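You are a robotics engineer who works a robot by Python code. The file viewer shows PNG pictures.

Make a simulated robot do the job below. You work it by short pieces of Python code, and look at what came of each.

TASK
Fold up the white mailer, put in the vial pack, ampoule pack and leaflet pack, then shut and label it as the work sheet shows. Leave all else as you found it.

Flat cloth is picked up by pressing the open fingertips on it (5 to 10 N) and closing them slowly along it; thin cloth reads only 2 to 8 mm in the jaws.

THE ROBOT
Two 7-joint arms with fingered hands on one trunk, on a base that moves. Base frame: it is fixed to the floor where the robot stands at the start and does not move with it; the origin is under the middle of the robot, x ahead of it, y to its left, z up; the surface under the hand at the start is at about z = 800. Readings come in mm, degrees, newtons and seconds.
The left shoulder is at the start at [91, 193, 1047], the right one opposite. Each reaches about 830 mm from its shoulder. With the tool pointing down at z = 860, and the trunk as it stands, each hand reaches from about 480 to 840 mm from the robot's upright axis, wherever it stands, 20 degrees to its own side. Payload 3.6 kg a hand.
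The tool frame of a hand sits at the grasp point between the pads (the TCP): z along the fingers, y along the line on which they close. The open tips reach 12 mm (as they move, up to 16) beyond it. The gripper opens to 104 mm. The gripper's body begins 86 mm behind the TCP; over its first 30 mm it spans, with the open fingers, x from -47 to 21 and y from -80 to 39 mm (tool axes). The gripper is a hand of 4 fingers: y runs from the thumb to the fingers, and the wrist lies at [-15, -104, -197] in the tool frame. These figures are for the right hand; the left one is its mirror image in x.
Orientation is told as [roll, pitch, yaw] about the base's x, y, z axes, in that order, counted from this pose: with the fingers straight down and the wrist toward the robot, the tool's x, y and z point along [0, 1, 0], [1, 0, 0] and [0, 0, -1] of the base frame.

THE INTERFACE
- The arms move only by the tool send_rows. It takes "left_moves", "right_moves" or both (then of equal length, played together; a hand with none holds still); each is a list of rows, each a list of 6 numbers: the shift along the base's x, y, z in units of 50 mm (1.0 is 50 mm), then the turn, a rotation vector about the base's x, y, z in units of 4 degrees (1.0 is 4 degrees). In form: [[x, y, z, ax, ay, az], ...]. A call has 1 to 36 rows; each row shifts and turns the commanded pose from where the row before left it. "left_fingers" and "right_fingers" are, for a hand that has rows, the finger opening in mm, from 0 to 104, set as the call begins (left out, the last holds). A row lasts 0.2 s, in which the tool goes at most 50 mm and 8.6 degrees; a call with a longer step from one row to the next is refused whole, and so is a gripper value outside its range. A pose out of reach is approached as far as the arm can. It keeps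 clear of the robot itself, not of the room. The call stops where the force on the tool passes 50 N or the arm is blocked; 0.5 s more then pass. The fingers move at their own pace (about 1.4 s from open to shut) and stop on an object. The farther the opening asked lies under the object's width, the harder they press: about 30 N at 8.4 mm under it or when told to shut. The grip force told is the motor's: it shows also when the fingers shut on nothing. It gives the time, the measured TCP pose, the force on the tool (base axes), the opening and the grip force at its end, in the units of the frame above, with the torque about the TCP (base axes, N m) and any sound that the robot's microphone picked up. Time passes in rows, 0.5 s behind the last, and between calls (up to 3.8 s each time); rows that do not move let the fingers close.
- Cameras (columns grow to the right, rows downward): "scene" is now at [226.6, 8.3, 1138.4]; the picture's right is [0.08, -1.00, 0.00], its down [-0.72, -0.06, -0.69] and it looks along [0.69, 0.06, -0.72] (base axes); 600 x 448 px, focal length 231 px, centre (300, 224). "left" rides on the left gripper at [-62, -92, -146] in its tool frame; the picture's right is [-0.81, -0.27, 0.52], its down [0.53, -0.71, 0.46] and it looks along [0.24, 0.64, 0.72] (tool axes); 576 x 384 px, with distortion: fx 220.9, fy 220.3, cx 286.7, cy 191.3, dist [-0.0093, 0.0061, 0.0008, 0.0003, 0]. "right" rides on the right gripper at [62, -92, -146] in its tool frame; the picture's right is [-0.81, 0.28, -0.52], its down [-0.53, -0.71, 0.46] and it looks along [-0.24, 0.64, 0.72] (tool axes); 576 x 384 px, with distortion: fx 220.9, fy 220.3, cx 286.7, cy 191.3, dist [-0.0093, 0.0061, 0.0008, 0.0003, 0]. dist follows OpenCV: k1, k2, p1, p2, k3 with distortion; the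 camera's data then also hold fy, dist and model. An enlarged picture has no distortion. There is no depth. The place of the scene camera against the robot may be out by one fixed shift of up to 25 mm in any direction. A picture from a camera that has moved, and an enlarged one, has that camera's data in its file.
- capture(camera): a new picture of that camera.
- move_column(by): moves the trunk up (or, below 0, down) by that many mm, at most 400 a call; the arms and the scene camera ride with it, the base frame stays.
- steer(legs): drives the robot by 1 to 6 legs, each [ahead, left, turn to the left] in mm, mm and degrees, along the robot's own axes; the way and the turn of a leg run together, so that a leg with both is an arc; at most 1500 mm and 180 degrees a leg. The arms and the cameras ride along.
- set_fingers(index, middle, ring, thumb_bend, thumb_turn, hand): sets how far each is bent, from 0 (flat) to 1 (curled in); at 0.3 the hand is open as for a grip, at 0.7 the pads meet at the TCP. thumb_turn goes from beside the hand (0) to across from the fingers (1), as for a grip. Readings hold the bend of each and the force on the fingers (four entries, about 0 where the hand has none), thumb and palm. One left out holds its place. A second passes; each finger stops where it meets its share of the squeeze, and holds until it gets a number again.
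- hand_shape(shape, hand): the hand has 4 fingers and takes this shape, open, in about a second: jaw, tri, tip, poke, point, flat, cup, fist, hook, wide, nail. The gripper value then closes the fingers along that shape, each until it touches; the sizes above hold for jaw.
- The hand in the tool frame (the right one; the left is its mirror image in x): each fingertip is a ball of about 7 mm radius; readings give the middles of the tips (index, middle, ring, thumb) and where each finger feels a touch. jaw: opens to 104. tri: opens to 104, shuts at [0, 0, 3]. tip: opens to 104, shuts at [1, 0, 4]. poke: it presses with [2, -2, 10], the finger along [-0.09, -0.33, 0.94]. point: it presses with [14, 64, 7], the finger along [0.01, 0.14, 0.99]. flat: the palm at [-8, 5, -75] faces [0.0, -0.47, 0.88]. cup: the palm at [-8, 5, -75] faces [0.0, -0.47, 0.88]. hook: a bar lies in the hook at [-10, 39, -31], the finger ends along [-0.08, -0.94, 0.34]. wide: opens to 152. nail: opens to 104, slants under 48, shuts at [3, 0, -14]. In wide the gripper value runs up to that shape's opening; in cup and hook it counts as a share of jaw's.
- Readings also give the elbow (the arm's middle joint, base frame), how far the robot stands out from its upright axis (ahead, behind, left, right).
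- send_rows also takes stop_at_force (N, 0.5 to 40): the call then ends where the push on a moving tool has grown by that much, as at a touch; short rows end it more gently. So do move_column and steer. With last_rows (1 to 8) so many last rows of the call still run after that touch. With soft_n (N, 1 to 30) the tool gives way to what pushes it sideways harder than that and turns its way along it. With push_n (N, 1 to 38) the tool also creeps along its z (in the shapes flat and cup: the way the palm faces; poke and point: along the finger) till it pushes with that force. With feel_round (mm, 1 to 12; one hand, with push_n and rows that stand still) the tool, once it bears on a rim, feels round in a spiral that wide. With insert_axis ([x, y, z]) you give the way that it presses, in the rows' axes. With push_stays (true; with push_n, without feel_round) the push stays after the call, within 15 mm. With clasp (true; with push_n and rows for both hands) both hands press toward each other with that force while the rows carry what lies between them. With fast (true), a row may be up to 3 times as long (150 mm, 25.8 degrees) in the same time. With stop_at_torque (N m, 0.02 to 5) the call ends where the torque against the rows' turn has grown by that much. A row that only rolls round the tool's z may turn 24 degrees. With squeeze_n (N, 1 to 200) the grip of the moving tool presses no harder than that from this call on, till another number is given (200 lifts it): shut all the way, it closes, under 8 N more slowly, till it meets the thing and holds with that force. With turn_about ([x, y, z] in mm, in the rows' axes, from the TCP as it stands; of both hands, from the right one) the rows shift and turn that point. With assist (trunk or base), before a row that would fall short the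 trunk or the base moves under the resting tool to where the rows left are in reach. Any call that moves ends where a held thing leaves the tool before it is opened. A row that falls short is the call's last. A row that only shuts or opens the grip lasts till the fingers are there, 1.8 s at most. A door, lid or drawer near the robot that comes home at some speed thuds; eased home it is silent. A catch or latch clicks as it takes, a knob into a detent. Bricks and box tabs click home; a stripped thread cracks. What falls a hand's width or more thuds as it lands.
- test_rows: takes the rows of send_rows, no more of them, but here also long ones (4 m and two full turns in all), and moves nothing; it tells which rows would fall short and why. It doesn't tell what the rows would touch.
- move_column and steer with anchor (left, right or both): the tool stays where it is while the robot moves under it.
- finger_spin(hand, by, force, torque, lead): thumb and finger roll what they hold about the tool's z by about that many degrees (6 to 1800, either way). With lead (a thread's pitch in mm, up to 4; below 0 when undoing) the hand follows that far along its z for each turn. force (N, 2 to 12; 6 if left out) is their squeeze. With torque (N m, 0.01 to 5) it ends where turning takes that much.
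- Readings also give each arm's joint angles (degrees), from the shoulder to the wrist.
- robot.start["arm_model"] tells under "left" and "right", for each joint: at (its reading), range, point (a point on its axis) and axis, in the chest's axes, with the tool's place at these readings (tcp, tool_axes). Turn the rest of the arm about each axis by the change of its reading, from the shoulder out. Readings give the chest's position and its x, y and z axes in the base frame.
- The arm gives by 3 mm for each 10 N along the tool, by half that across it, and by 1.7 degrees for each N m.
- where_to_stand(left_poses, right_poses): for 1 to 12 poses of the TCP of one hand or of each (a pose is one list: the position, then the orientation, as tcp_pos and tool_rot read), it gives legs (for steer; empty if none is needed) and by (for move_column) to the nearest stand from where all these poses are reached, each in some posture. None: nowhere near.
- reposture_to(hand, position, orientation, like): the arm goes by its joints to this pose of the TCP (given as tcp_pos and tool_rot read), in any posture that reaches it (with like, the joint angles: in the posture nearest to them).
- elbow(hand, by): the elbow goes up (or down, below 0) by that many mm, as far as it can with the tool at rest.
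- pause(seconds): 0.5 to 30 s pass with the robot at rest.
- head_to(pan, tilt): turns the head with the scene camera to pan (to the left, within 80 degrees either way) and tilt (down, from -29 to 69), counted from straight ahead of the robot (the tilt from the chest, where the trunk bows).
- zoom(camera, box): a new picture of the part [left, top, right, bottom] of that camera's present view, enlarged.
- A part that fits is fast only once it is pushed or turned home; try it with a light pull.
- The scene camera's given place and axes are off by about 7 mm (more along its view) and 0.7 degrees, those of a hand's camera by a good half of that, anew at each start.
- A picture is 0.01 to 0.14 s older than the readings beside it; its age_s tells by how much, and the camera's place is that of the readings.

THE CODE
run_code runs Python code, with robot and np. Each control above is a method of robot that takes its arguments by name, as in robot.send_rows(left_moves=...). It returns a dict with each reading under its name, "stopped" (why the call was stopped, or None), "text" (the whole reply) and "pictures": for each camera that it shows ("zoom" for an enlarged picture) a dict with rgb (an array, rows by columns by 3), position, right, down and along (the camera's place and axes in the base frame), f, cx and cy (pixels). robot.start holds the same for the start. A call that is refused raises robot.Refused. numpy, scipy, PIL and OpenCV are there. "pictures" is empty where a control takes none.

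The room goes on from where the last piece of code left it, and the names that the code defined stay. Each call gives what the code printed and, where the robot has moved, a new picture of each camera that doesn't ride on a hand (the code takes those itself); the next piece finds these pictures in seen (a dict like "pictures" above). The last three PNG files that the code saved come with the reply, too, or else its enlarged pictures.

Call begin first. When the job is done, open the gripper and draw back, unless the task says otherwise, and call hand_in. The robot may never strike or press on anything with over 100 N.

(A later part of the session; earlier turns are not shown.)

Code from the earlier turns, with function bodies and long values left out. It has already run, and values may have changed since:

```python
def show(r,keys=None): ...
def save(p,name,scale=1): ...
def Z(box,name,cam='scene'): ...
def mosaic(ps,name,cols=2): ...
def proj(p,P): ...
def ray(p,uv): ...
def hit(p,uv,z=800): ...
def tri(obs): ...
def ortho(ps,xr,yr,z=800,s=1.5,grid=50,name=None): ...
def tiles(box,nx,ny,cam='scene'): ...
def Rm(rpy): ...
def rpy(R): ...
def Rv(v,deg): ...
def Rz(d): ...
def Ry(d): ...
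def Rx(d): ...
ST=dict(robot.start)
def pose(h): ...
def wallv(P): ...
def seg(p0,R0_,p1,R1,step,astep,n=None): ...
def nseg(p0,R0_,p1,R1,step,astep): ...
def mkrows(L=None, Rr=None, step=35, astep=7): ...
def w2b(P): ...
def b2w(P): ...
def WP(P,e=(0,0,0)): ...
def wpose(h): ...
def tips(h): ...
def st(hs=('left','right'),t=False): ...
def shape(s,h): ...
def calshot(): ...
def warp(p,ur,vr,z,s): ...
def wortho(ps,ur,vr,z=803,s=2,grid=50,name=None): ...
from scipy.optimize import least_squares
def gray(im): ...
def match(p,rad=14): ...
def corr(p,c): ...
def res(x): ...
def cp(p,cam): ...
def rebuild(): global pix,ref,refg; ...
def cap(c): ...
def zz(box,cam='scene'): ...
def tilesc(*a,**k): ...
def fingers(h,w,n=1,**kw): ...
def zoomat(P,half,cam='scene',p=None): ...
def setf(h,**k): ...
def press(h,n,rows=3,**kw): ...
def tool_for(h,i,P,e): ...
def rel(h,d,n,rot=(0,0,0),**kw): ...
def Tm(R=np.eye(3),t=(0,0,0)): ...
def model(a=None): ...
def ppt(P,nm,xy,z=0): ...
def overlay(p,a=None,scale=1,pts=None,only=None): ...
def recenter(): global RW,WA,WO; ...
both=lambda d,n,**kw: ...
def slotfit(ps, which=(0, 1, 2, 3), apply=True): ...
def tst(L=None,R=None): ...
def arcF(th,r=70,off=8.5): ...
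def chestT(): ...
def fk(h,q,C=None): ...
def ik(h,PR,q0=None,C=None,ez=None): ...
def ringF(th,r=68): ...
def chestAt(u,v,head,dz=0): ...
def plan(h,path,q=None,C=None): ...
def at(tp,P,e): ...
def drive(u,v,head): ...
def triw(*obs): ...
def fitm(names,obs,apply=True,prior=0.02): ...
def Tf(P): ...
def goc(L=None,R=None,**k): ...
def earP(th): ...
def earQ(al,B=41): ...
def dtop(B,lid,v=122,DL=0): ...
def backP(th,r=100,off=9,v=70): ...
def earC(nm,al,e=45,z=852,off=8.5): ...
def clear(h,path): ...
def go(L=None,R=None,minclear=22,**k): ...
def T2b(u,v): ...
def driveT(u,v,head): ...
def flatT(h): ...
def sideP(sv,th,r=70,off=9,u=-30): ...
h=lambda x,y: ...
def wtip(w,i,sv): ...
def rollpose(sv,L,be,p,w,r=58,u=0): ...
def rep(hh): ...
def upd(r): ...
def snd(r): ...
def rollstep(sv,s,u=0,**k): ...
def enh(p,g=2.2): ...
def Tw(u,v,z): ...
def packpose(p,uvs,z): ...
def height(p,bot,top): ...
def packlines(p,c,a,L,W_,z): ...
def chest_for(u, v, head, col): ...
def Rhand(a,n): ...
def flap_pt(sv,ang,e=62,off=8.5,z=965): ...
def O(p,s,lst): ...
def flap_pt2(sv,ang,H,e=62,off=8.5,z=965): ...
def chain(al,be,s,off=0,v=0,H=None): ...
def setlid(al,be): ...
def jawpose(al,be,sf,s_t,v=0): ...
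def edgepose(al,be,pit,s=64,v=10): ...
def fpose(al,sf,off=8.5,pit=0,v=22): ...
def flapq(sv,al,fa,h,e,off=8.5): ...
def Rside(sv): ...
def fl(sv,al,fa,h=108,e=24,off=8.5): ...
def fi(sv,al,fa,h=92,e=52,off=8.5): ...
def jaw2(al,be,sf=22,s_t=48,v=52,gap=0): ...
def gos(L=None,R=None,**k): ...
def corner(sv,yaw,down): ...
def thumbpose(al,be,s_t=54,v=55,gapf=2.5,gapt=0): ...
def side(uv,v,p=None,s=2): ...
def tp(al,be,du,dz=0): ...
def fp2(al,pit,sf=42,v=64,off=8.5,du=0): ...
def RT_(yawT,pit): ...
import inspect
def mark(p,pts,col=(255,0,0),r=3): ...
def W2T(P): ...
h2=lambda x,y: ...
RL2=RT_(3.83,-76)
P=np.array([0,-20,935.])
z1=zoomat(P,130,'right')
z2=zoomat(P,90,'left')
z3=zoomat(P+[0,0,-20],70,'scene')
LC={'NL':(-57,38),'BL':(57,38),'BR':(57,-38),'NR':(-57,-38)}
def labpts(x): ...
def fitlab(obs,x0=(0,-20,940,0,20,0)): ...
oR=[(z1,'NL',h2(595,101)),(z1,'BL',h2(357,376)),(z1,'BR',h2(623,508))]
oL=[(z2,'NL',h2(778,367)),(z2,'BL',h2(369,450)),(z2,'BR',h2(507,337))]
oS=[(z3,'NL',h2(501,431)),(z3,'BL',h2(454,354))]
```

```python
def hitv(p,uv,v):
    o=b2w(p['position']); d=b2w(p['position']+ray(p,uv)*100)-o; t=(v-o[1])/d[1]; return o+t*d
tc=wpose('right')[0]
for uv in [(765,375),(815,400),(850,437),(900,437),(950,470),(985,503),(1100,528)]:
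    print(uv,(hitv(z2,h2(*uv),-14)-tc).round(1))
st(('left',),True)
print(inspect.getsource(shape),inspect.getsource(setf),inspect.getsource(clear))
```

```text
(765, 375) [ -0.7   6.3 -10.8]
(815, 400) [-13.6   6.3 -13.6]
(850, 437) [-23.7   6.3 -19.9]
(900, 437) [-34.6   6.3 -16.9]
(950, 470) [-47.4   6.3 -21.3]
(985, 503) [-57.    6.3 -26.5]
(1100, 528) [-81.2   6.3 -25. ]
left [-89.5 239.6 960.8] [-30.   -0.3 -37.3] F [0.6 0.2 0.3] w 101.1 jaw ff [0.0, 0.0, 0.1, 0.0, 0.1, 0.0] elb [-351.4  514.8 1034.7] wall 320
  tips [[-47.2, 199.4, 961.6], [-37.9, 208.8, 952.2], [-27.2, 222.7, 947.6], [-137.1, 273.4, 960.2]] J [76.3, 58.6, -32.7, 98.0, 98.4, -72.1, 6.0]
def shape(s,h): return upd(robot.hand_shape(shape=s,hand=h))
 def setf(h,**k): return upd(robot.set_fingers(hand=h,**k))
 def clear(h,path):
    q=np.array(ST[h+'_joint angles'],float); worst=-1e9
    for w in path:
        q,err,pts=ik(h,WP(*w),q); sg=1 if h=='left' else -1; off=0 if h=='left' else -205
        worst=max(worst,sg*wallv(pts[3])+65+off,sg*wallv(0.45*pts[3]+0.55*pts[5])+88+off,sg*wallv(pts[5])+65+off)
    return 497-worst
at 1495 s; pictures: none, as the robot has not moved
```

```python
goc(R=(np.array([-38.,-19.5,940]),RL2),step=5); st(('right',),True)
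P=np.array([0,-20,905.])
z1=zoomat(P,130,'right'); z2=zoomat(P,90,'left'); z3=zoomat(P+[0,0,-10],70,'scene')
save(z1,'a',2); save(z2,'b',2); save(z3,'c',2)
for e in [(0,-20,-70),(0,-30,-70),(0,-20,-50),(-20,-10,-45),(0,-30,-55),(0,-40,-60)]:
    print(e); plan('left',[at((-2,-2,10),(44,-20,896),e)])
```

```text
right [-38.1 -18.4 938.8] [ -1.5 -76.1   1.6] F [0.2 1.2 0.8] w 0.3 tri ff [9.2, 7.8, 0.0, 0.0, 16.8, 0.0] elb [-540.6  -24.9  839.7] 
  tips [[-33.5, -6.8, 942.1], [-33.8, -27.4, 945.1], [-102.3, -43.9, 950.8], [-38.3, -18.7, 936.4]] J [30.7, -14.0, -7.7, 102.9, -38.2, 9.0, 24.8]
(0, -20, -70)
l [ 93  14 -48  56  83 -54 -42] err 0.1 elb [-240.  296. 1020.] wr [   3.  143. 1056.] wall 109
(0, -30, -70)
l [ 87  15 -42  60  89 -49 -50] err 0.1 elb [-256.  309.  990.] wr [  -6.  167. 1024.] wall 121
(0, -20, -50)
l [ 89  18 -52  75  54 -48  -1] err 0.0 elb [-252.  319. 1000.] wr [ -50.  119. 1056.] wall 132
(-20, -10, -45)
l [ 97  12 -50  52  78 -56 -10] err 0.0 elb [-235.  286. 1034.] wr [  11.  136. 1064.] wall 100
(0, -30, -55)
l [ 83  21 -48  76  64 -37 -15] err 0.0 elb [-267.  335.  977.] wr [ -52.  147. 1024.] wall 147
(0, -40, -60)
l [ 77  19 -41  73  84 -33 -42] err 0.0 elb [-284.  334.  953.] wr [-47. 172. 989.] wall 145
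at 1497 s; pictures: scene, a.png, b.png, c.png
```

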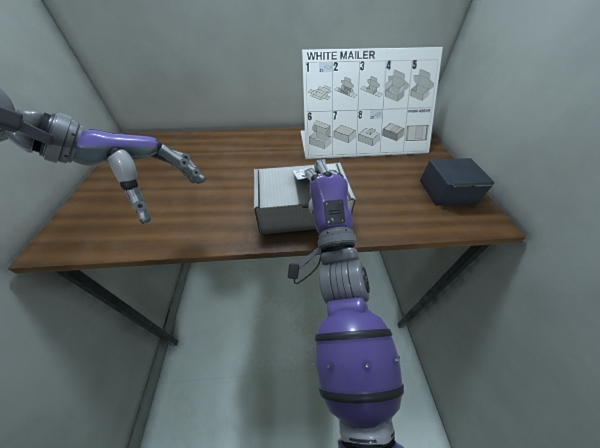

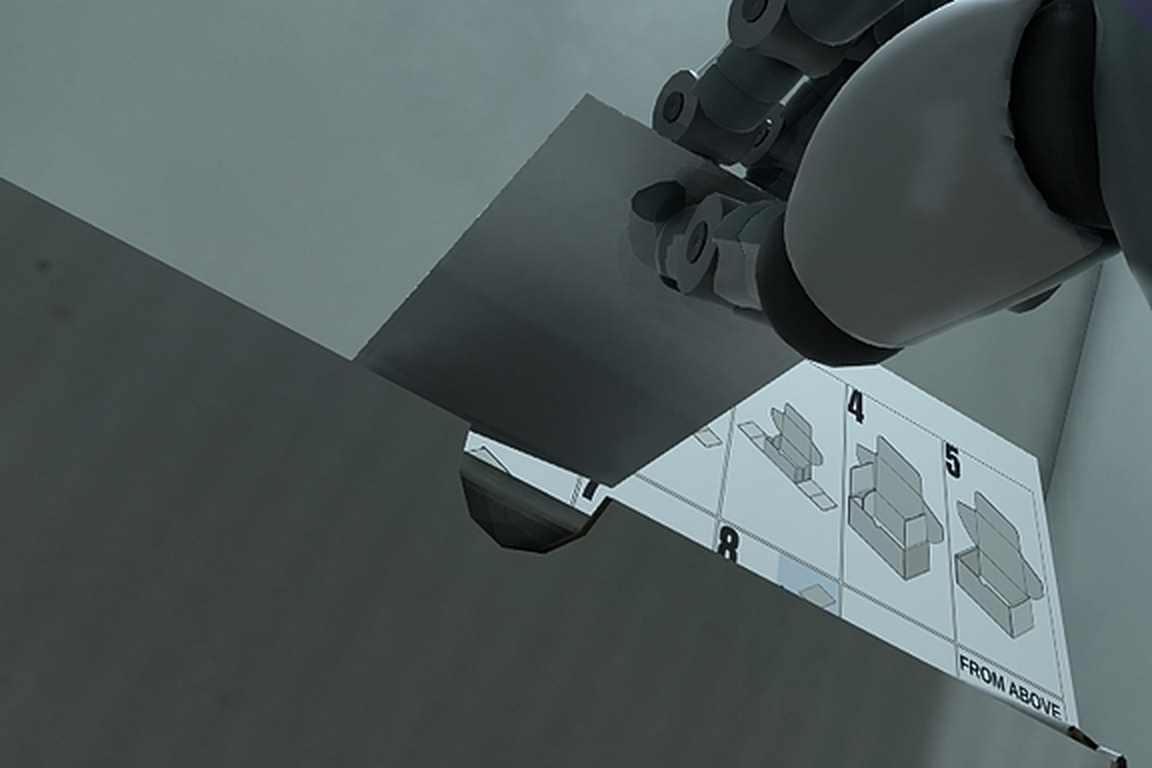

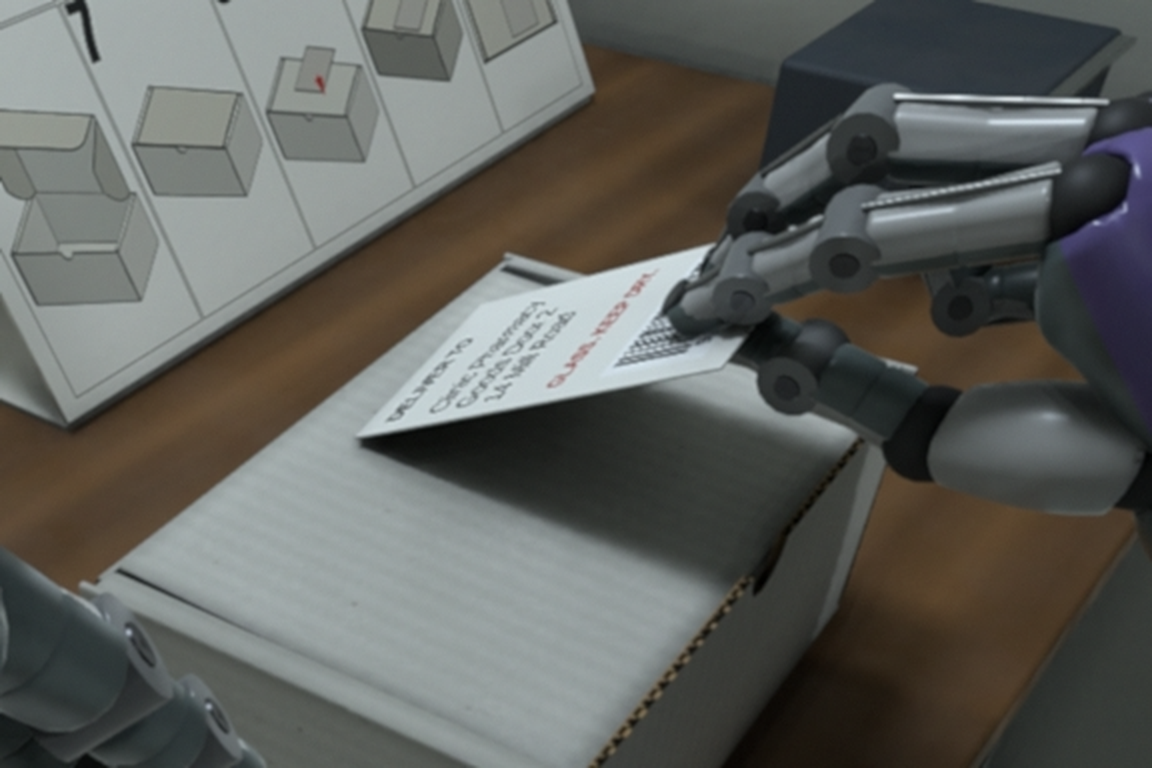

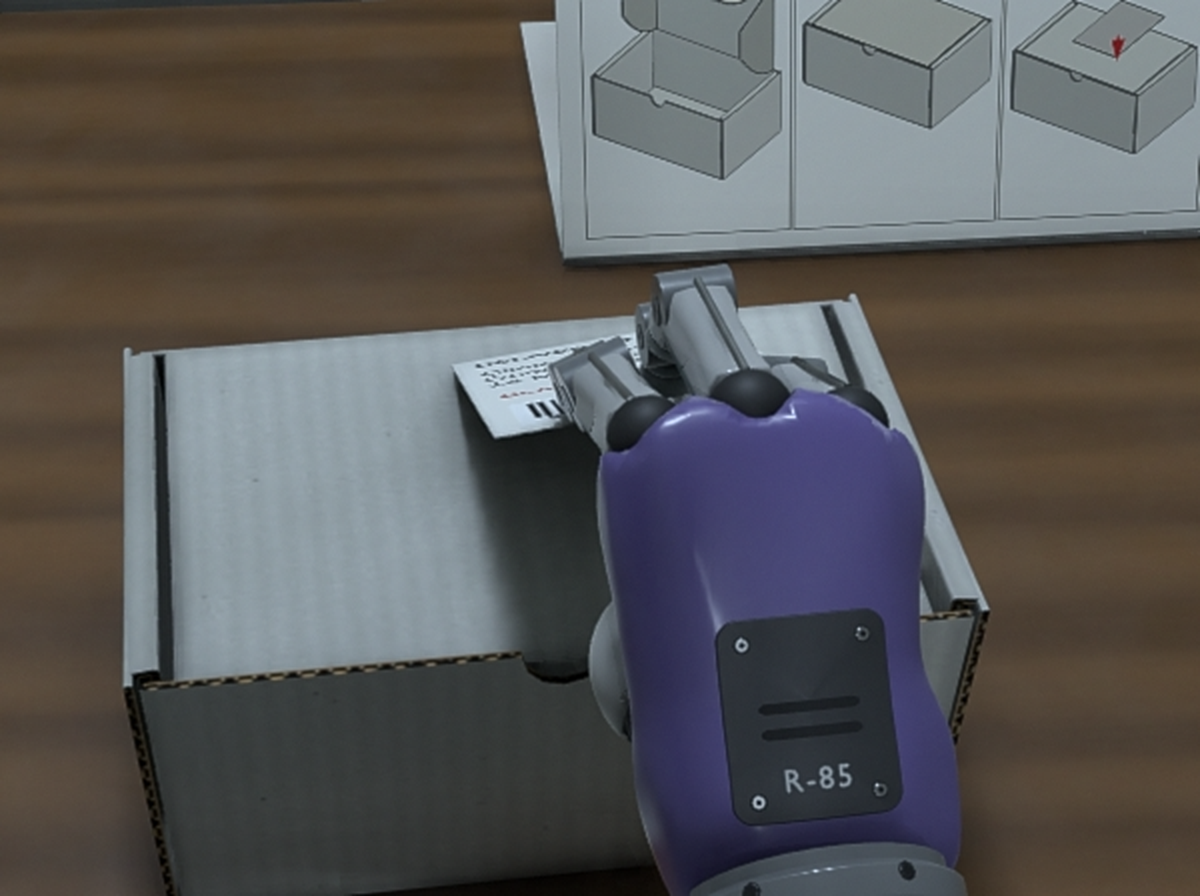

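```python
oR=[(z1,'NL',h2(587,93)),(z1,'BL',h2(352,360)),(z1,'BR',h2(612,486))]
oL=[(z2,'NL',h2(723,368)),(z2,'BL',h2(357,438)),(z2,'BR',h2(484,304))]
oS=[(z3,'NL',h2(494,438)),(z3,'BL',h2(453,364))]
xa=fitlab(oR+oL+oS); fitlab(oR); fitlab(oL+oS)
print('FR',triw((z2,h2(917,368)),(z3,h2(989,609))))
print('BL',triw((z2,h2(80,585)),(z3,h2(124,349))))
print('BR',triw((z2,h2(506,254)),(z3,h2(855,294))))
print('notchL',triw((z2,h2(750,577)),(z3,h2(521,653))))
print('lidBL',triw((z2,h2(118,570)),(z3,h2(165,354))), 'lidBR',triw((z2,h2(502,268)),(z3,h2(822,306))))
```

```text
fit [  1.4 -22.1 919.2  -4.4  26.1   0.6] res [ 3.3 -1.6 -0.3  1.2  3.  -0.5 -1.   1.7 -1.3  0.1 -1.1  1.5 -0.1  0.3 -1.1 -0.6]
{'NL': [-51.4, 15.2, 941.7], 'BL': [50.9, 16.3, 891.5], 'BR': [54.3, -59.5, 896.7], 'NR': [-48.1, -60.5, 946.9]}
fit [ 11.3 -22.6 919.3  -2.2  25.8  -0. ] res [ 0.  0. -0.  0.  0. -0.]
{'NL': [-40.7, 15.4, 942.8], 'BL': [61.9, 15.4, 893.2], 'BR': [63.2, -60.6, 895.8], 'NR': [-39.4, -60.5, 945.5]}
fit [  0.7 -22.5 920.6  -5.5  26.8   0.3] res [-0.   0.5  0.2  0.   0.1 -0.   0.2 -0.5 -0.2 -0.1]
{'NL': [-52.0, 15.0, 943.0], 'BL': [49.7, 15.6, 891.6], 'BR': [53.5, -60.1, 898.2], 'NR': [-48.3, -60.6, 949.6]}
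FR (array([ -67.8, -110.6,  888.1]), array([0.3, 0.3]))
BL (array([ 72.6, 110.1, 889.8]), array([0.5, 0.5]))
BR (array([  74.2, -110.1,  888.6]), array([0.2, 0.2]))
notchL (array([-68.8,  10.8, 888.3]), array([0.3, 0.3]))
lidBL (array([ 69.9,  98.4, 888.5]), array([0.2, 0.2])) lidBR (array([ 68.9, -98.6, 889.3]), array([0.6, 0.6]))
at 1497 s; pictures: none, as the robot has not moved
```

```python
for i in range(3):
    r=rel('right',[0,0.4,-4],3,stop_at_force=3); st(('right',))
    if r['stopped']: break
z1=zoomat(P,130,'right'); z2=zoomat(P,90,'left'); z3=zoomat(P+[0,0,-10],70,'scene')
save(z2,'b',2); save(z3,'c',2)
```

```text
right [-37.8 -18.4 935.8] [ -1.5 -76.1   1.6] F [ 0.7  0.5 -0.2] w 0.3 tri ff [9.4, 7.3, 0.0, 0.0, 16.8, 0.1] elb [-542.1  -29.9  838.4] 
right [-36.4 -19.5 931.6] [ -1.4 -76.2   1.6] F [ 0.  -0.3 -0.2] w 0.6 tri ff [9.3, 7.0, 0.1, 0.0, 16.2, 0.1] elb [-541.8  -33.8  839. ] 
right [-38.1 -17.5 928. ] [ -1.4 -76.2   1.7] F [ 0.2 -0.8  0.6] w 1.9 tri ff [11.8, 5.4, 0.0, 0.1, 15.7, 0.0] elb [-542.2  -35.8  837.4]
at 1500 s; pictures: scene, b.png, c.png
```

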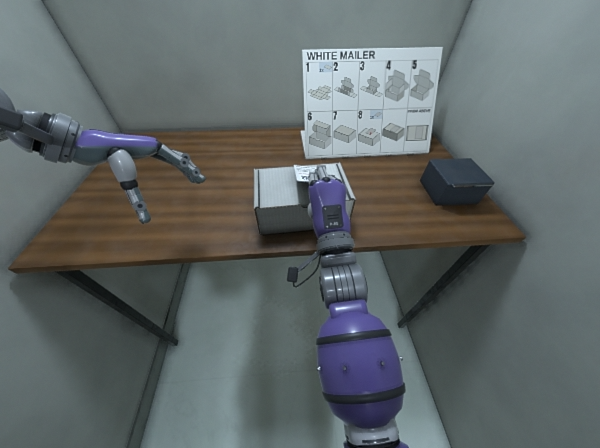

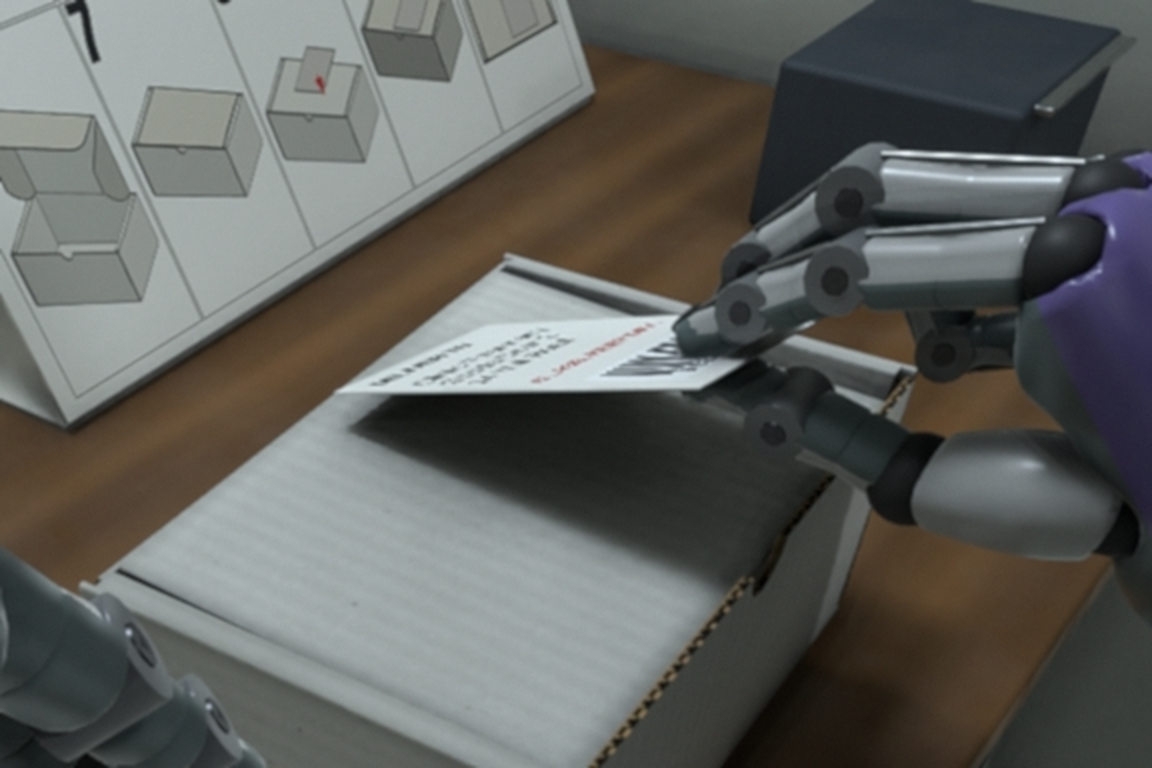

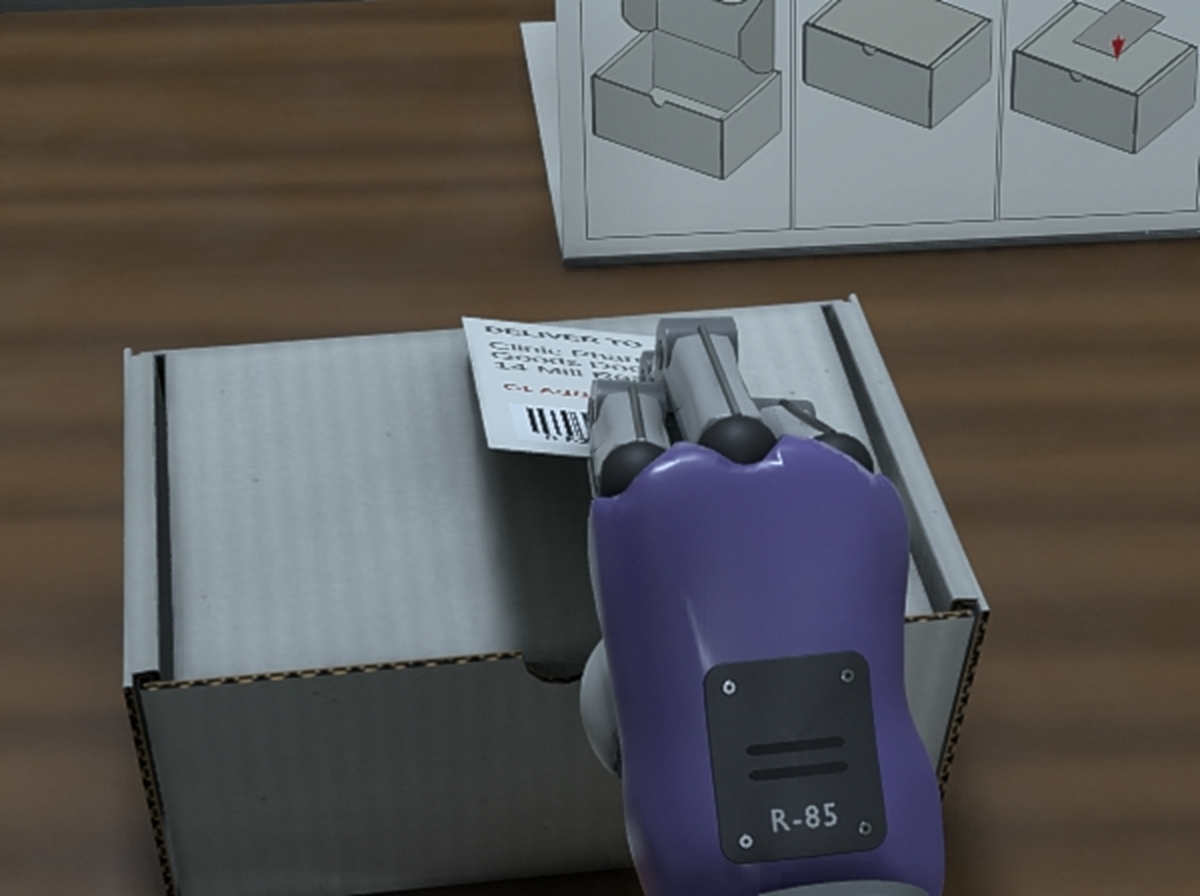

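```python
oL=[(z2,'NL',h2(700,390)),(z2,'BL',h2(335,392)),(z2,'BR',h2(482,325))]
oS=[(z3,'NL',h2(489,447)),(z3,'BL',h2(462,317))]
xa=fitlab(oL+oS)
st(('right',),True); print(ST['right_touch'],ST['right_bend'],ST['right_fingertips'])
save(z1,'a',2)
```

```text
fit [  3.4 -23.9 913.2   8.6  18.4  -1.8] res [-0.2  0.2 -0.4  0.6  0.8 -0.1  0.7 -0.2 -0.5 -0.6]
{'NL': [-47.6, 15.3, 936.6], 'BL': [60.5, 11.9, 900.5], 'BR': [54.5, -63.1, 889.7], 'NR': [-53.6, -59.7, 925.8]}
right [-38.1 -17.5 928. ] [ -1.4 -76.2   1.7] F [ 0.2 -0.8  0.6] w 1.9 tri ff [11.8, 5.4, 0.0, 0.1, 15.7, 0.0] elb [-542.2  -35.8  837.4] 
  tips [[-34.0, -14.4, 932.8], [-35.0, -28.2, 930.8], [-102.2, -43.3, 939.9], [-36.4, -18.3, 924.6]] J [30.7, -11.8, -9.5, 101.0, -18.7, 10.0, 6.8]
[[1.7, 1.9, 2.9], [-8.2, 0.7, 1.6], None, [-0.2, 1.1, 1.7]] [0.7, 0.71, 1.0, 0.71, 1.0] [[3.1, 5.7, 2.8], [-10.7, 3.4, 2.3], [-25.5, -3.9, -65.2], [-0.7, -2.9, 2.4]]
at 1500 s; pictures: a.png
```

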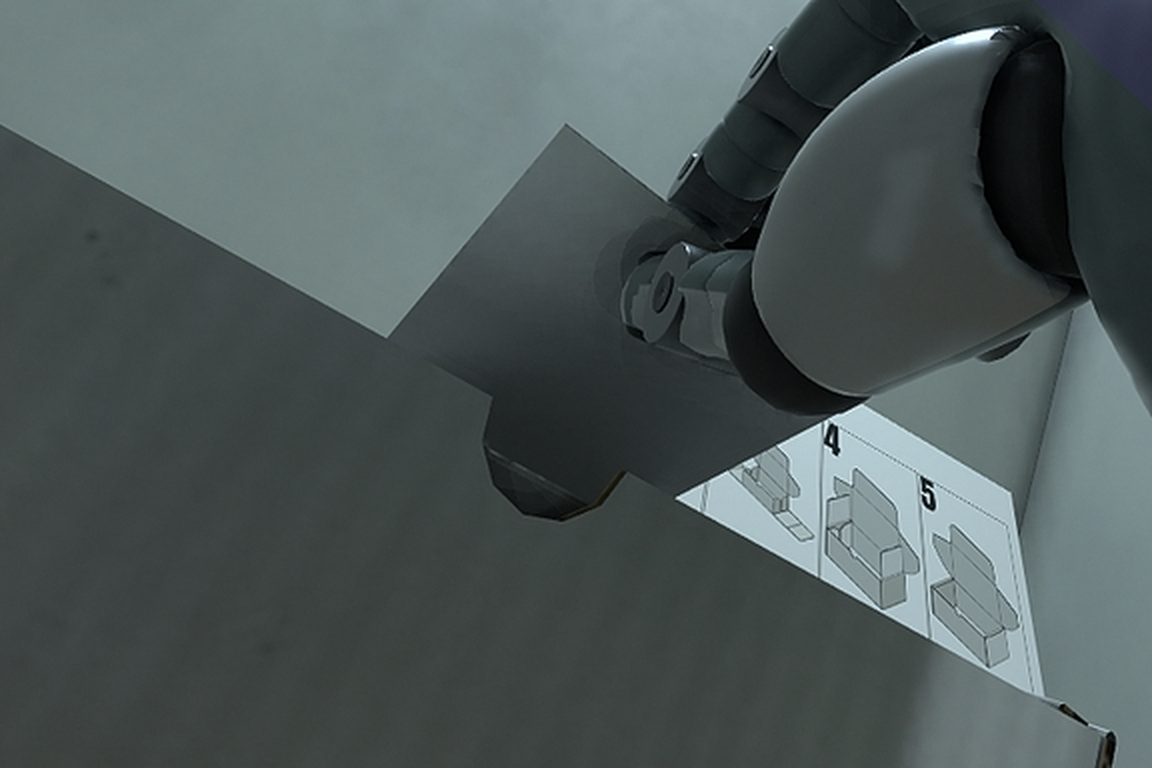

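```python
r=rel('right',[0,1.2,0],3,rot=(0,0,2),stop_at_force=3); st(('right',))
for i in range(2):
    r=rel('right',[0,0,-4],3,stop_at_force=3); st(('right',))
    if r['stopped']: break
z1=zoomat(P,130,'right'); z2=zoomat(P,90,'left'); z3=zoomat(P+[0,0,-10],70,'scene')
save(z2,'b',2); save(z3,'c',2)
```

```text
right [-38.9 -16.8 927.9] [ -1.3 -76.1   3.6] F [0.3 0.1 0.7] w 0.6 tri ff [10.6, 5.8, 0.1, 0.0, 16.4, 0.0] elb [-539.4  -56.1  834.9] 
right [-38.  -17.3 923.7] [ -1.7 -76.1   3.9] F [-0.2 -0.2 -0.3] w 0.9 tri ff [10.4, 6.4, 0.0, 0.0, 16.5, 0.0] elb [-542.1  -60.8  833.7] 
right [-39.7 -16.3 920.4] [ -1.2 -76.1   3.7] F [-0.   0.7  0.2] w 0.7 tri ff [10.0, 6.6, 0.1, 0.0, 16.4, 0.0] elb [-538.5  -60.7  832.3]
at 1503 s; pictures: scene, b.png, c.png
```

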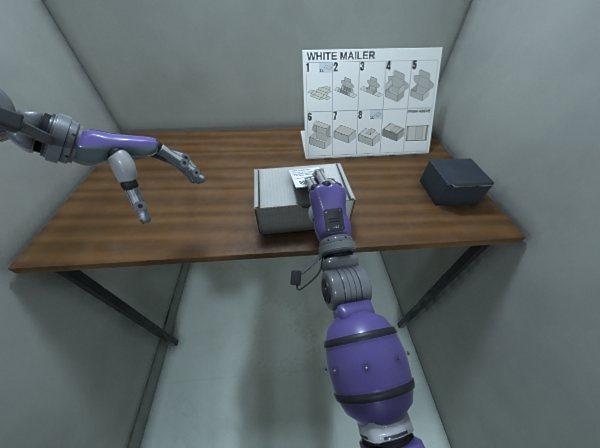

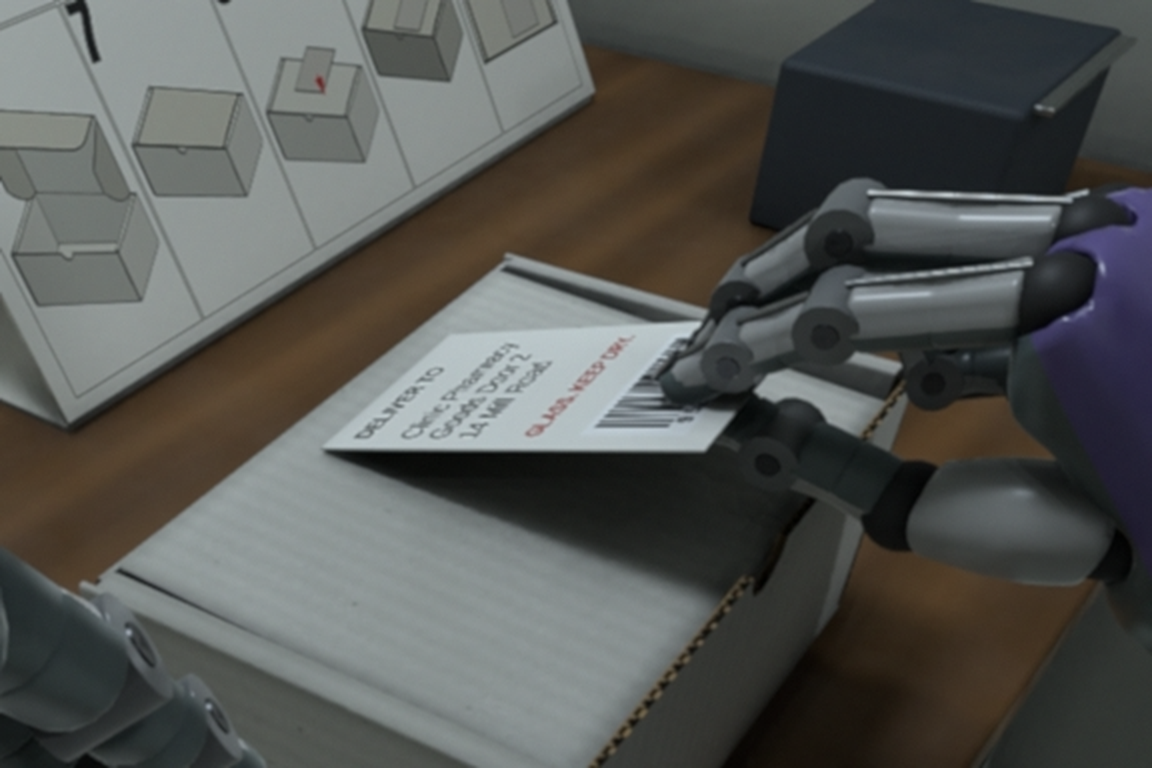

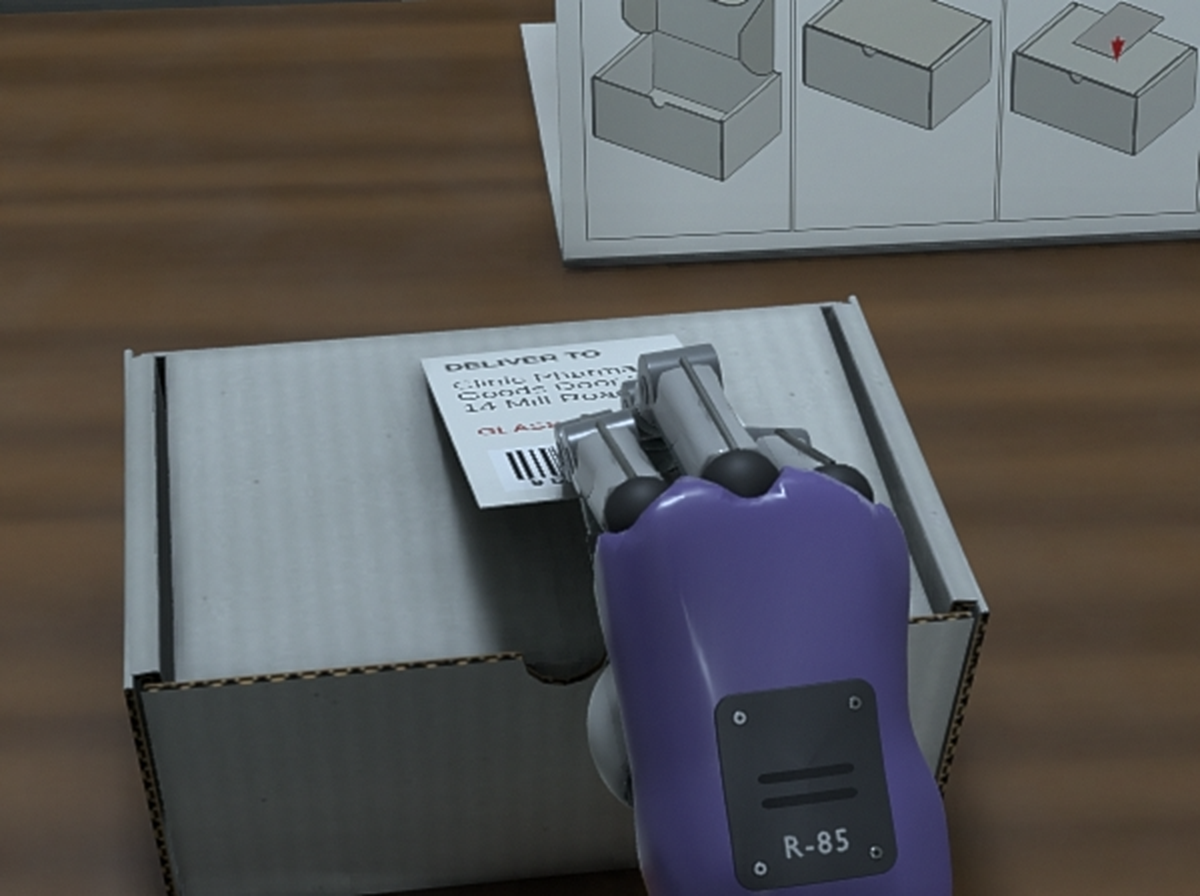

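```python
oL=[(z2,'NL',h2(704,452)),(z2,'BL',h2(324,449)),(z2,'BR',h2(447,335))]
oS=[(z3,'NL',h2(481,507)),(z3,'BL',h2(421,359)),(z3,'BR',h2(673,335))]
xa=fitlab(oL+oS)
print('FR',triw((z2,h2(917,368)),(z3,h2(989,611))))
print('BL',triw((z2,h2(80,585)),(z3,h2(124,351))))
print('BR',triw((z2,h2(506,254)),(z3,h2(855,296))))
```

```text
fit [  3.8 -16.5 906.4   0.6  16.9   3.3] res [ 0.   0.2 -0.7  0.4  0.9  0.4  0.5 -0.2 -0.3 -0.2  0.1 -0.6]
{'NL': [-52.7, 18.3, 923.3], 'BL': [56.2, 24.6, 890.2], 'BR': [60.3, -51.3, 889.5], 'NR': [-48.6, -57.6, 922.5]}
FR (array([ -67.8, -110.6,  888. ]), array([0.4, 0.4]))
BL (array([ 72.4, 110.4, 889.8]), array([0.6, 0.6]))
BR (array([  74.2, -110.1,  888.5]), array([0.3, 0.3]))
at 1503 s; pictures: none, as the robot has not moved
```

```python
r=rel('right',[0.5,-2.0,0],4,rot=(0,0,-2.8),stop_at_force=3); st(('right',))
r=rel('right',[0,0,-5],3,stop_at_force=2.5); st(('right',))
z1=zoomat(P,130,'right'); z2=zoomat(P,90,'left'); z3=zoomat(P+[0,0,-10],70,'scene')
save(z2,'b',2); save(z3,'c',2)
```

```text
right [-36.  -18.2 920.4] [ -1.6 -76.4   1.1] F [0.1 0.6 1.7] w 0.6 tri ff [9.9, 6.7, 0.0, 0.1, 16.3, 0.0] elb [-537.4  -49.9  833.5] 
right [-36.3 -18.5 914.7] [ -1.3 -76.3   0.7] F [-0.5 -0.4  0.6] w 0.0 tri ff [10.1, 6.4, 0.1, 0.0, 16.0, 0.0] elb [-537.5  -57.2  833.9]
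at 1505 s; pictures: scene, b.png, c.png
```

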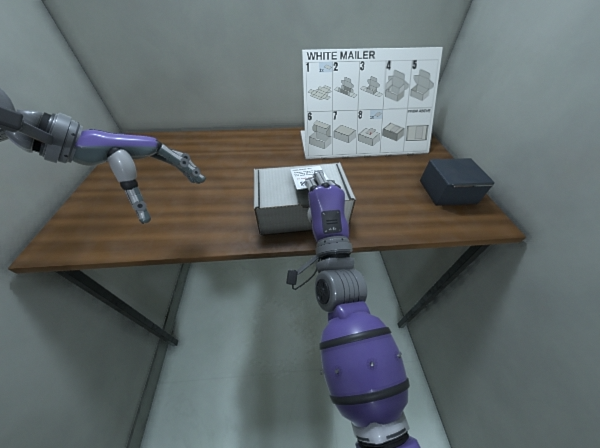

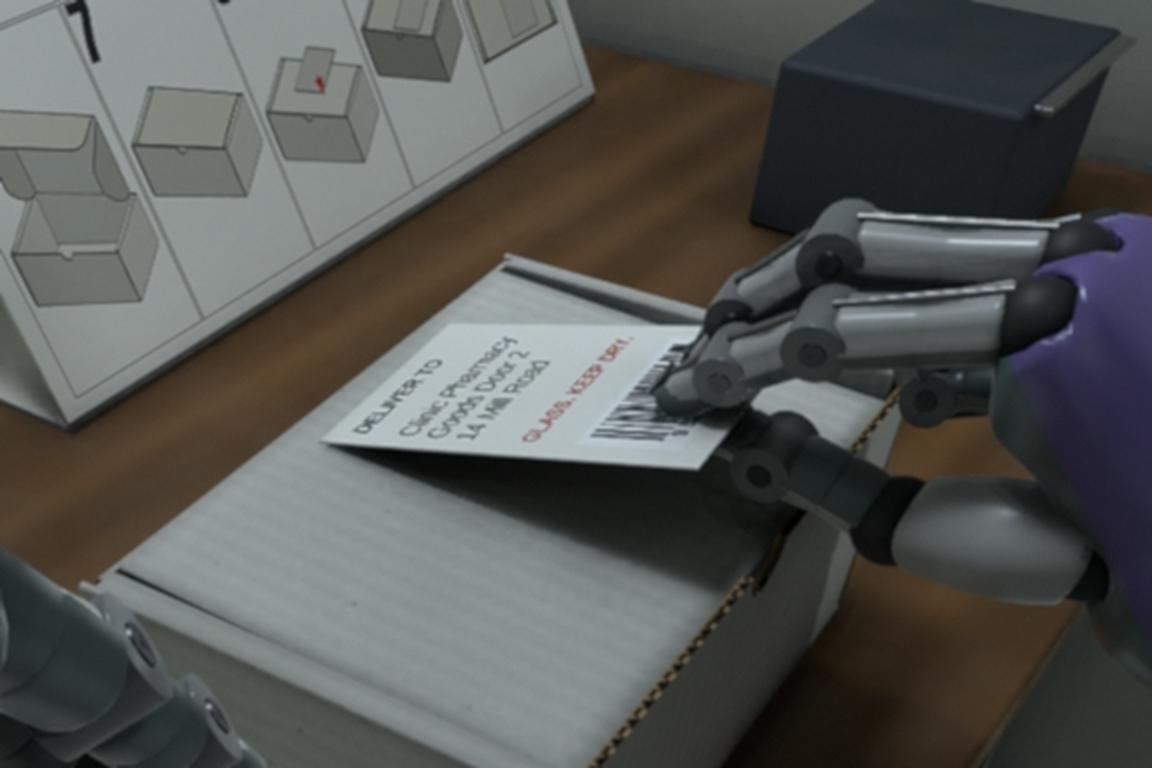

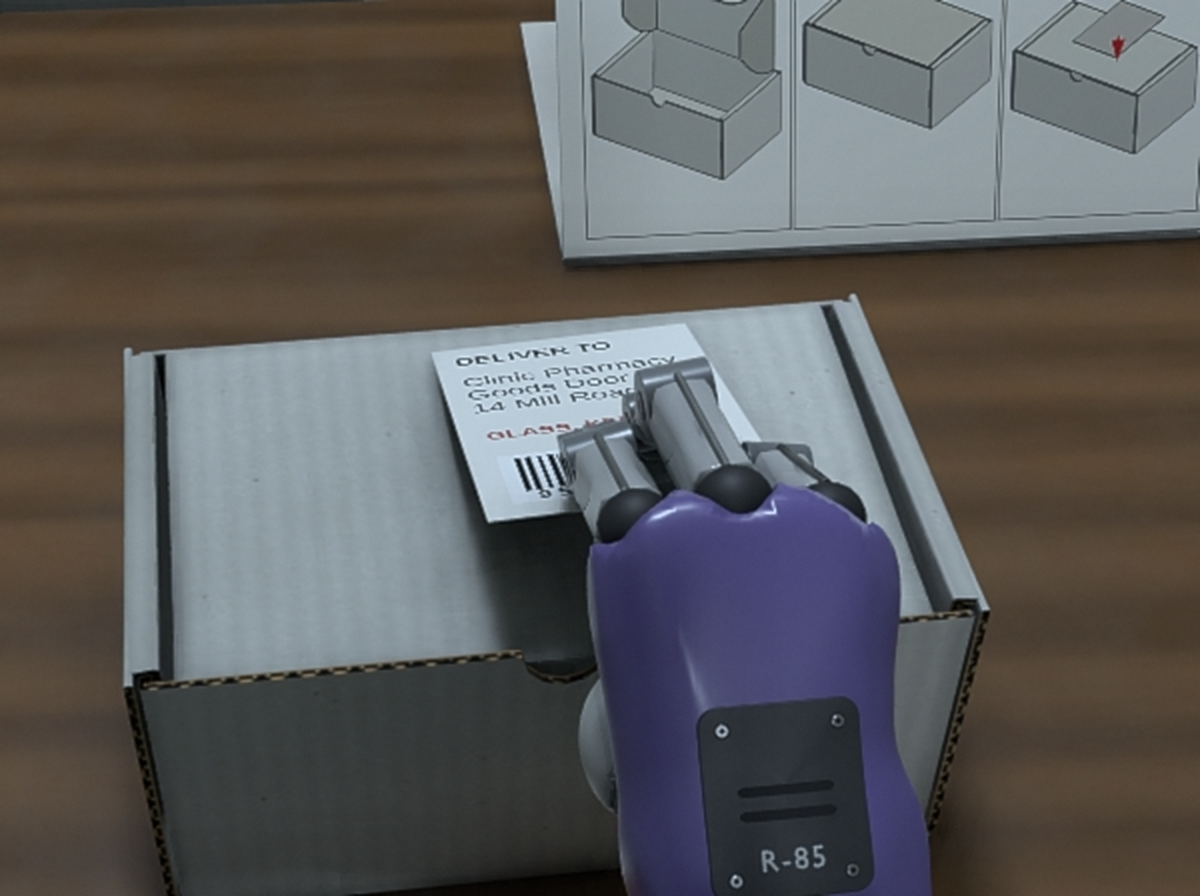

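```python
oL=[(z2,'NL',h2(698,469)),(z2,'BL',h2(321,441)),(z2,'BR',h2(450,324))]
oS=[(z3,'NL',h2(487,522)),(z3,'BL',h2(432,352)),(z3,'BR',h2(685,324))]
xa=fitlab(oL+oS)
zs=zz([352,104,440,160],'scene'); save(zs,'a',2)
```

```text
fit [  5.1 -19.1 904.2  -0.9  13.8   2.1] res [-0.1  0.4 -0.   0.4  0.5  0.4  0.4 -0.4 -0.2 -0.3 -0.  -0.5]
{'NL': [-51.8, 16.9, 917.3], 'BL': [58.9, 20.9, 890.1], 'BR': [61.9, -55.0, 891.2], 'NR': [-48.7, -59.0, 918.4]}
at 1505 s; pictures: a.png
```

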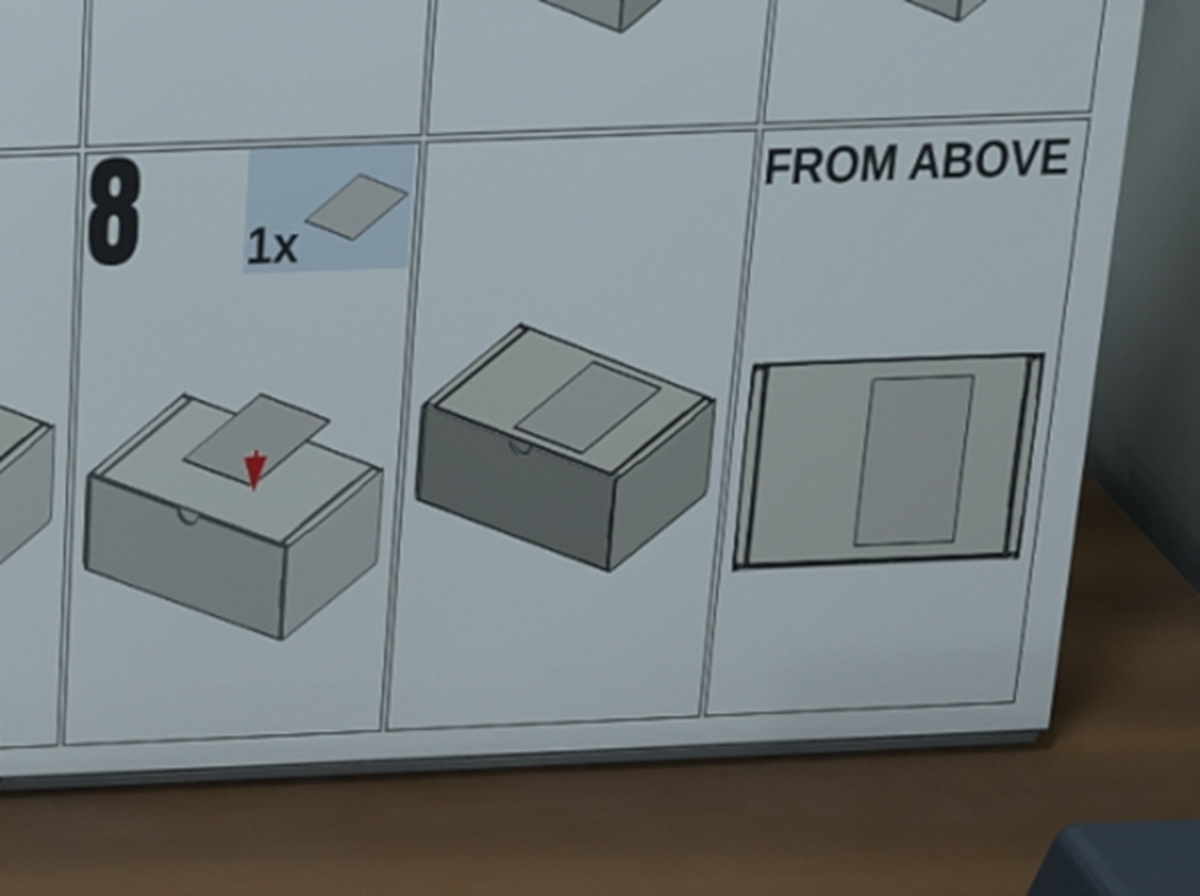

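```python
r=rel('right',[-1.0,-0.4,0],4,rot=(0,0,-1.7),stop_at_force=3); st(('right',))
z2=zoomat(P,90,'left'); z3=zoomat(P+[0,0,-10],70,'scene')
save(z2,'b',2); save(z3,'c',2)
```

```text
right [-37.9 -18.1 915.9] [ -1.  -76.1  -1.5] F [ 0.7 -0.2  0.1] w 0.3 tri ff [8.8, 7.0, 0.0, 0.1, 15.5, 0.0] elb [-538.9  -53.6  835. ]
at 1506 s; pictures: scene, b.png, c.png
```

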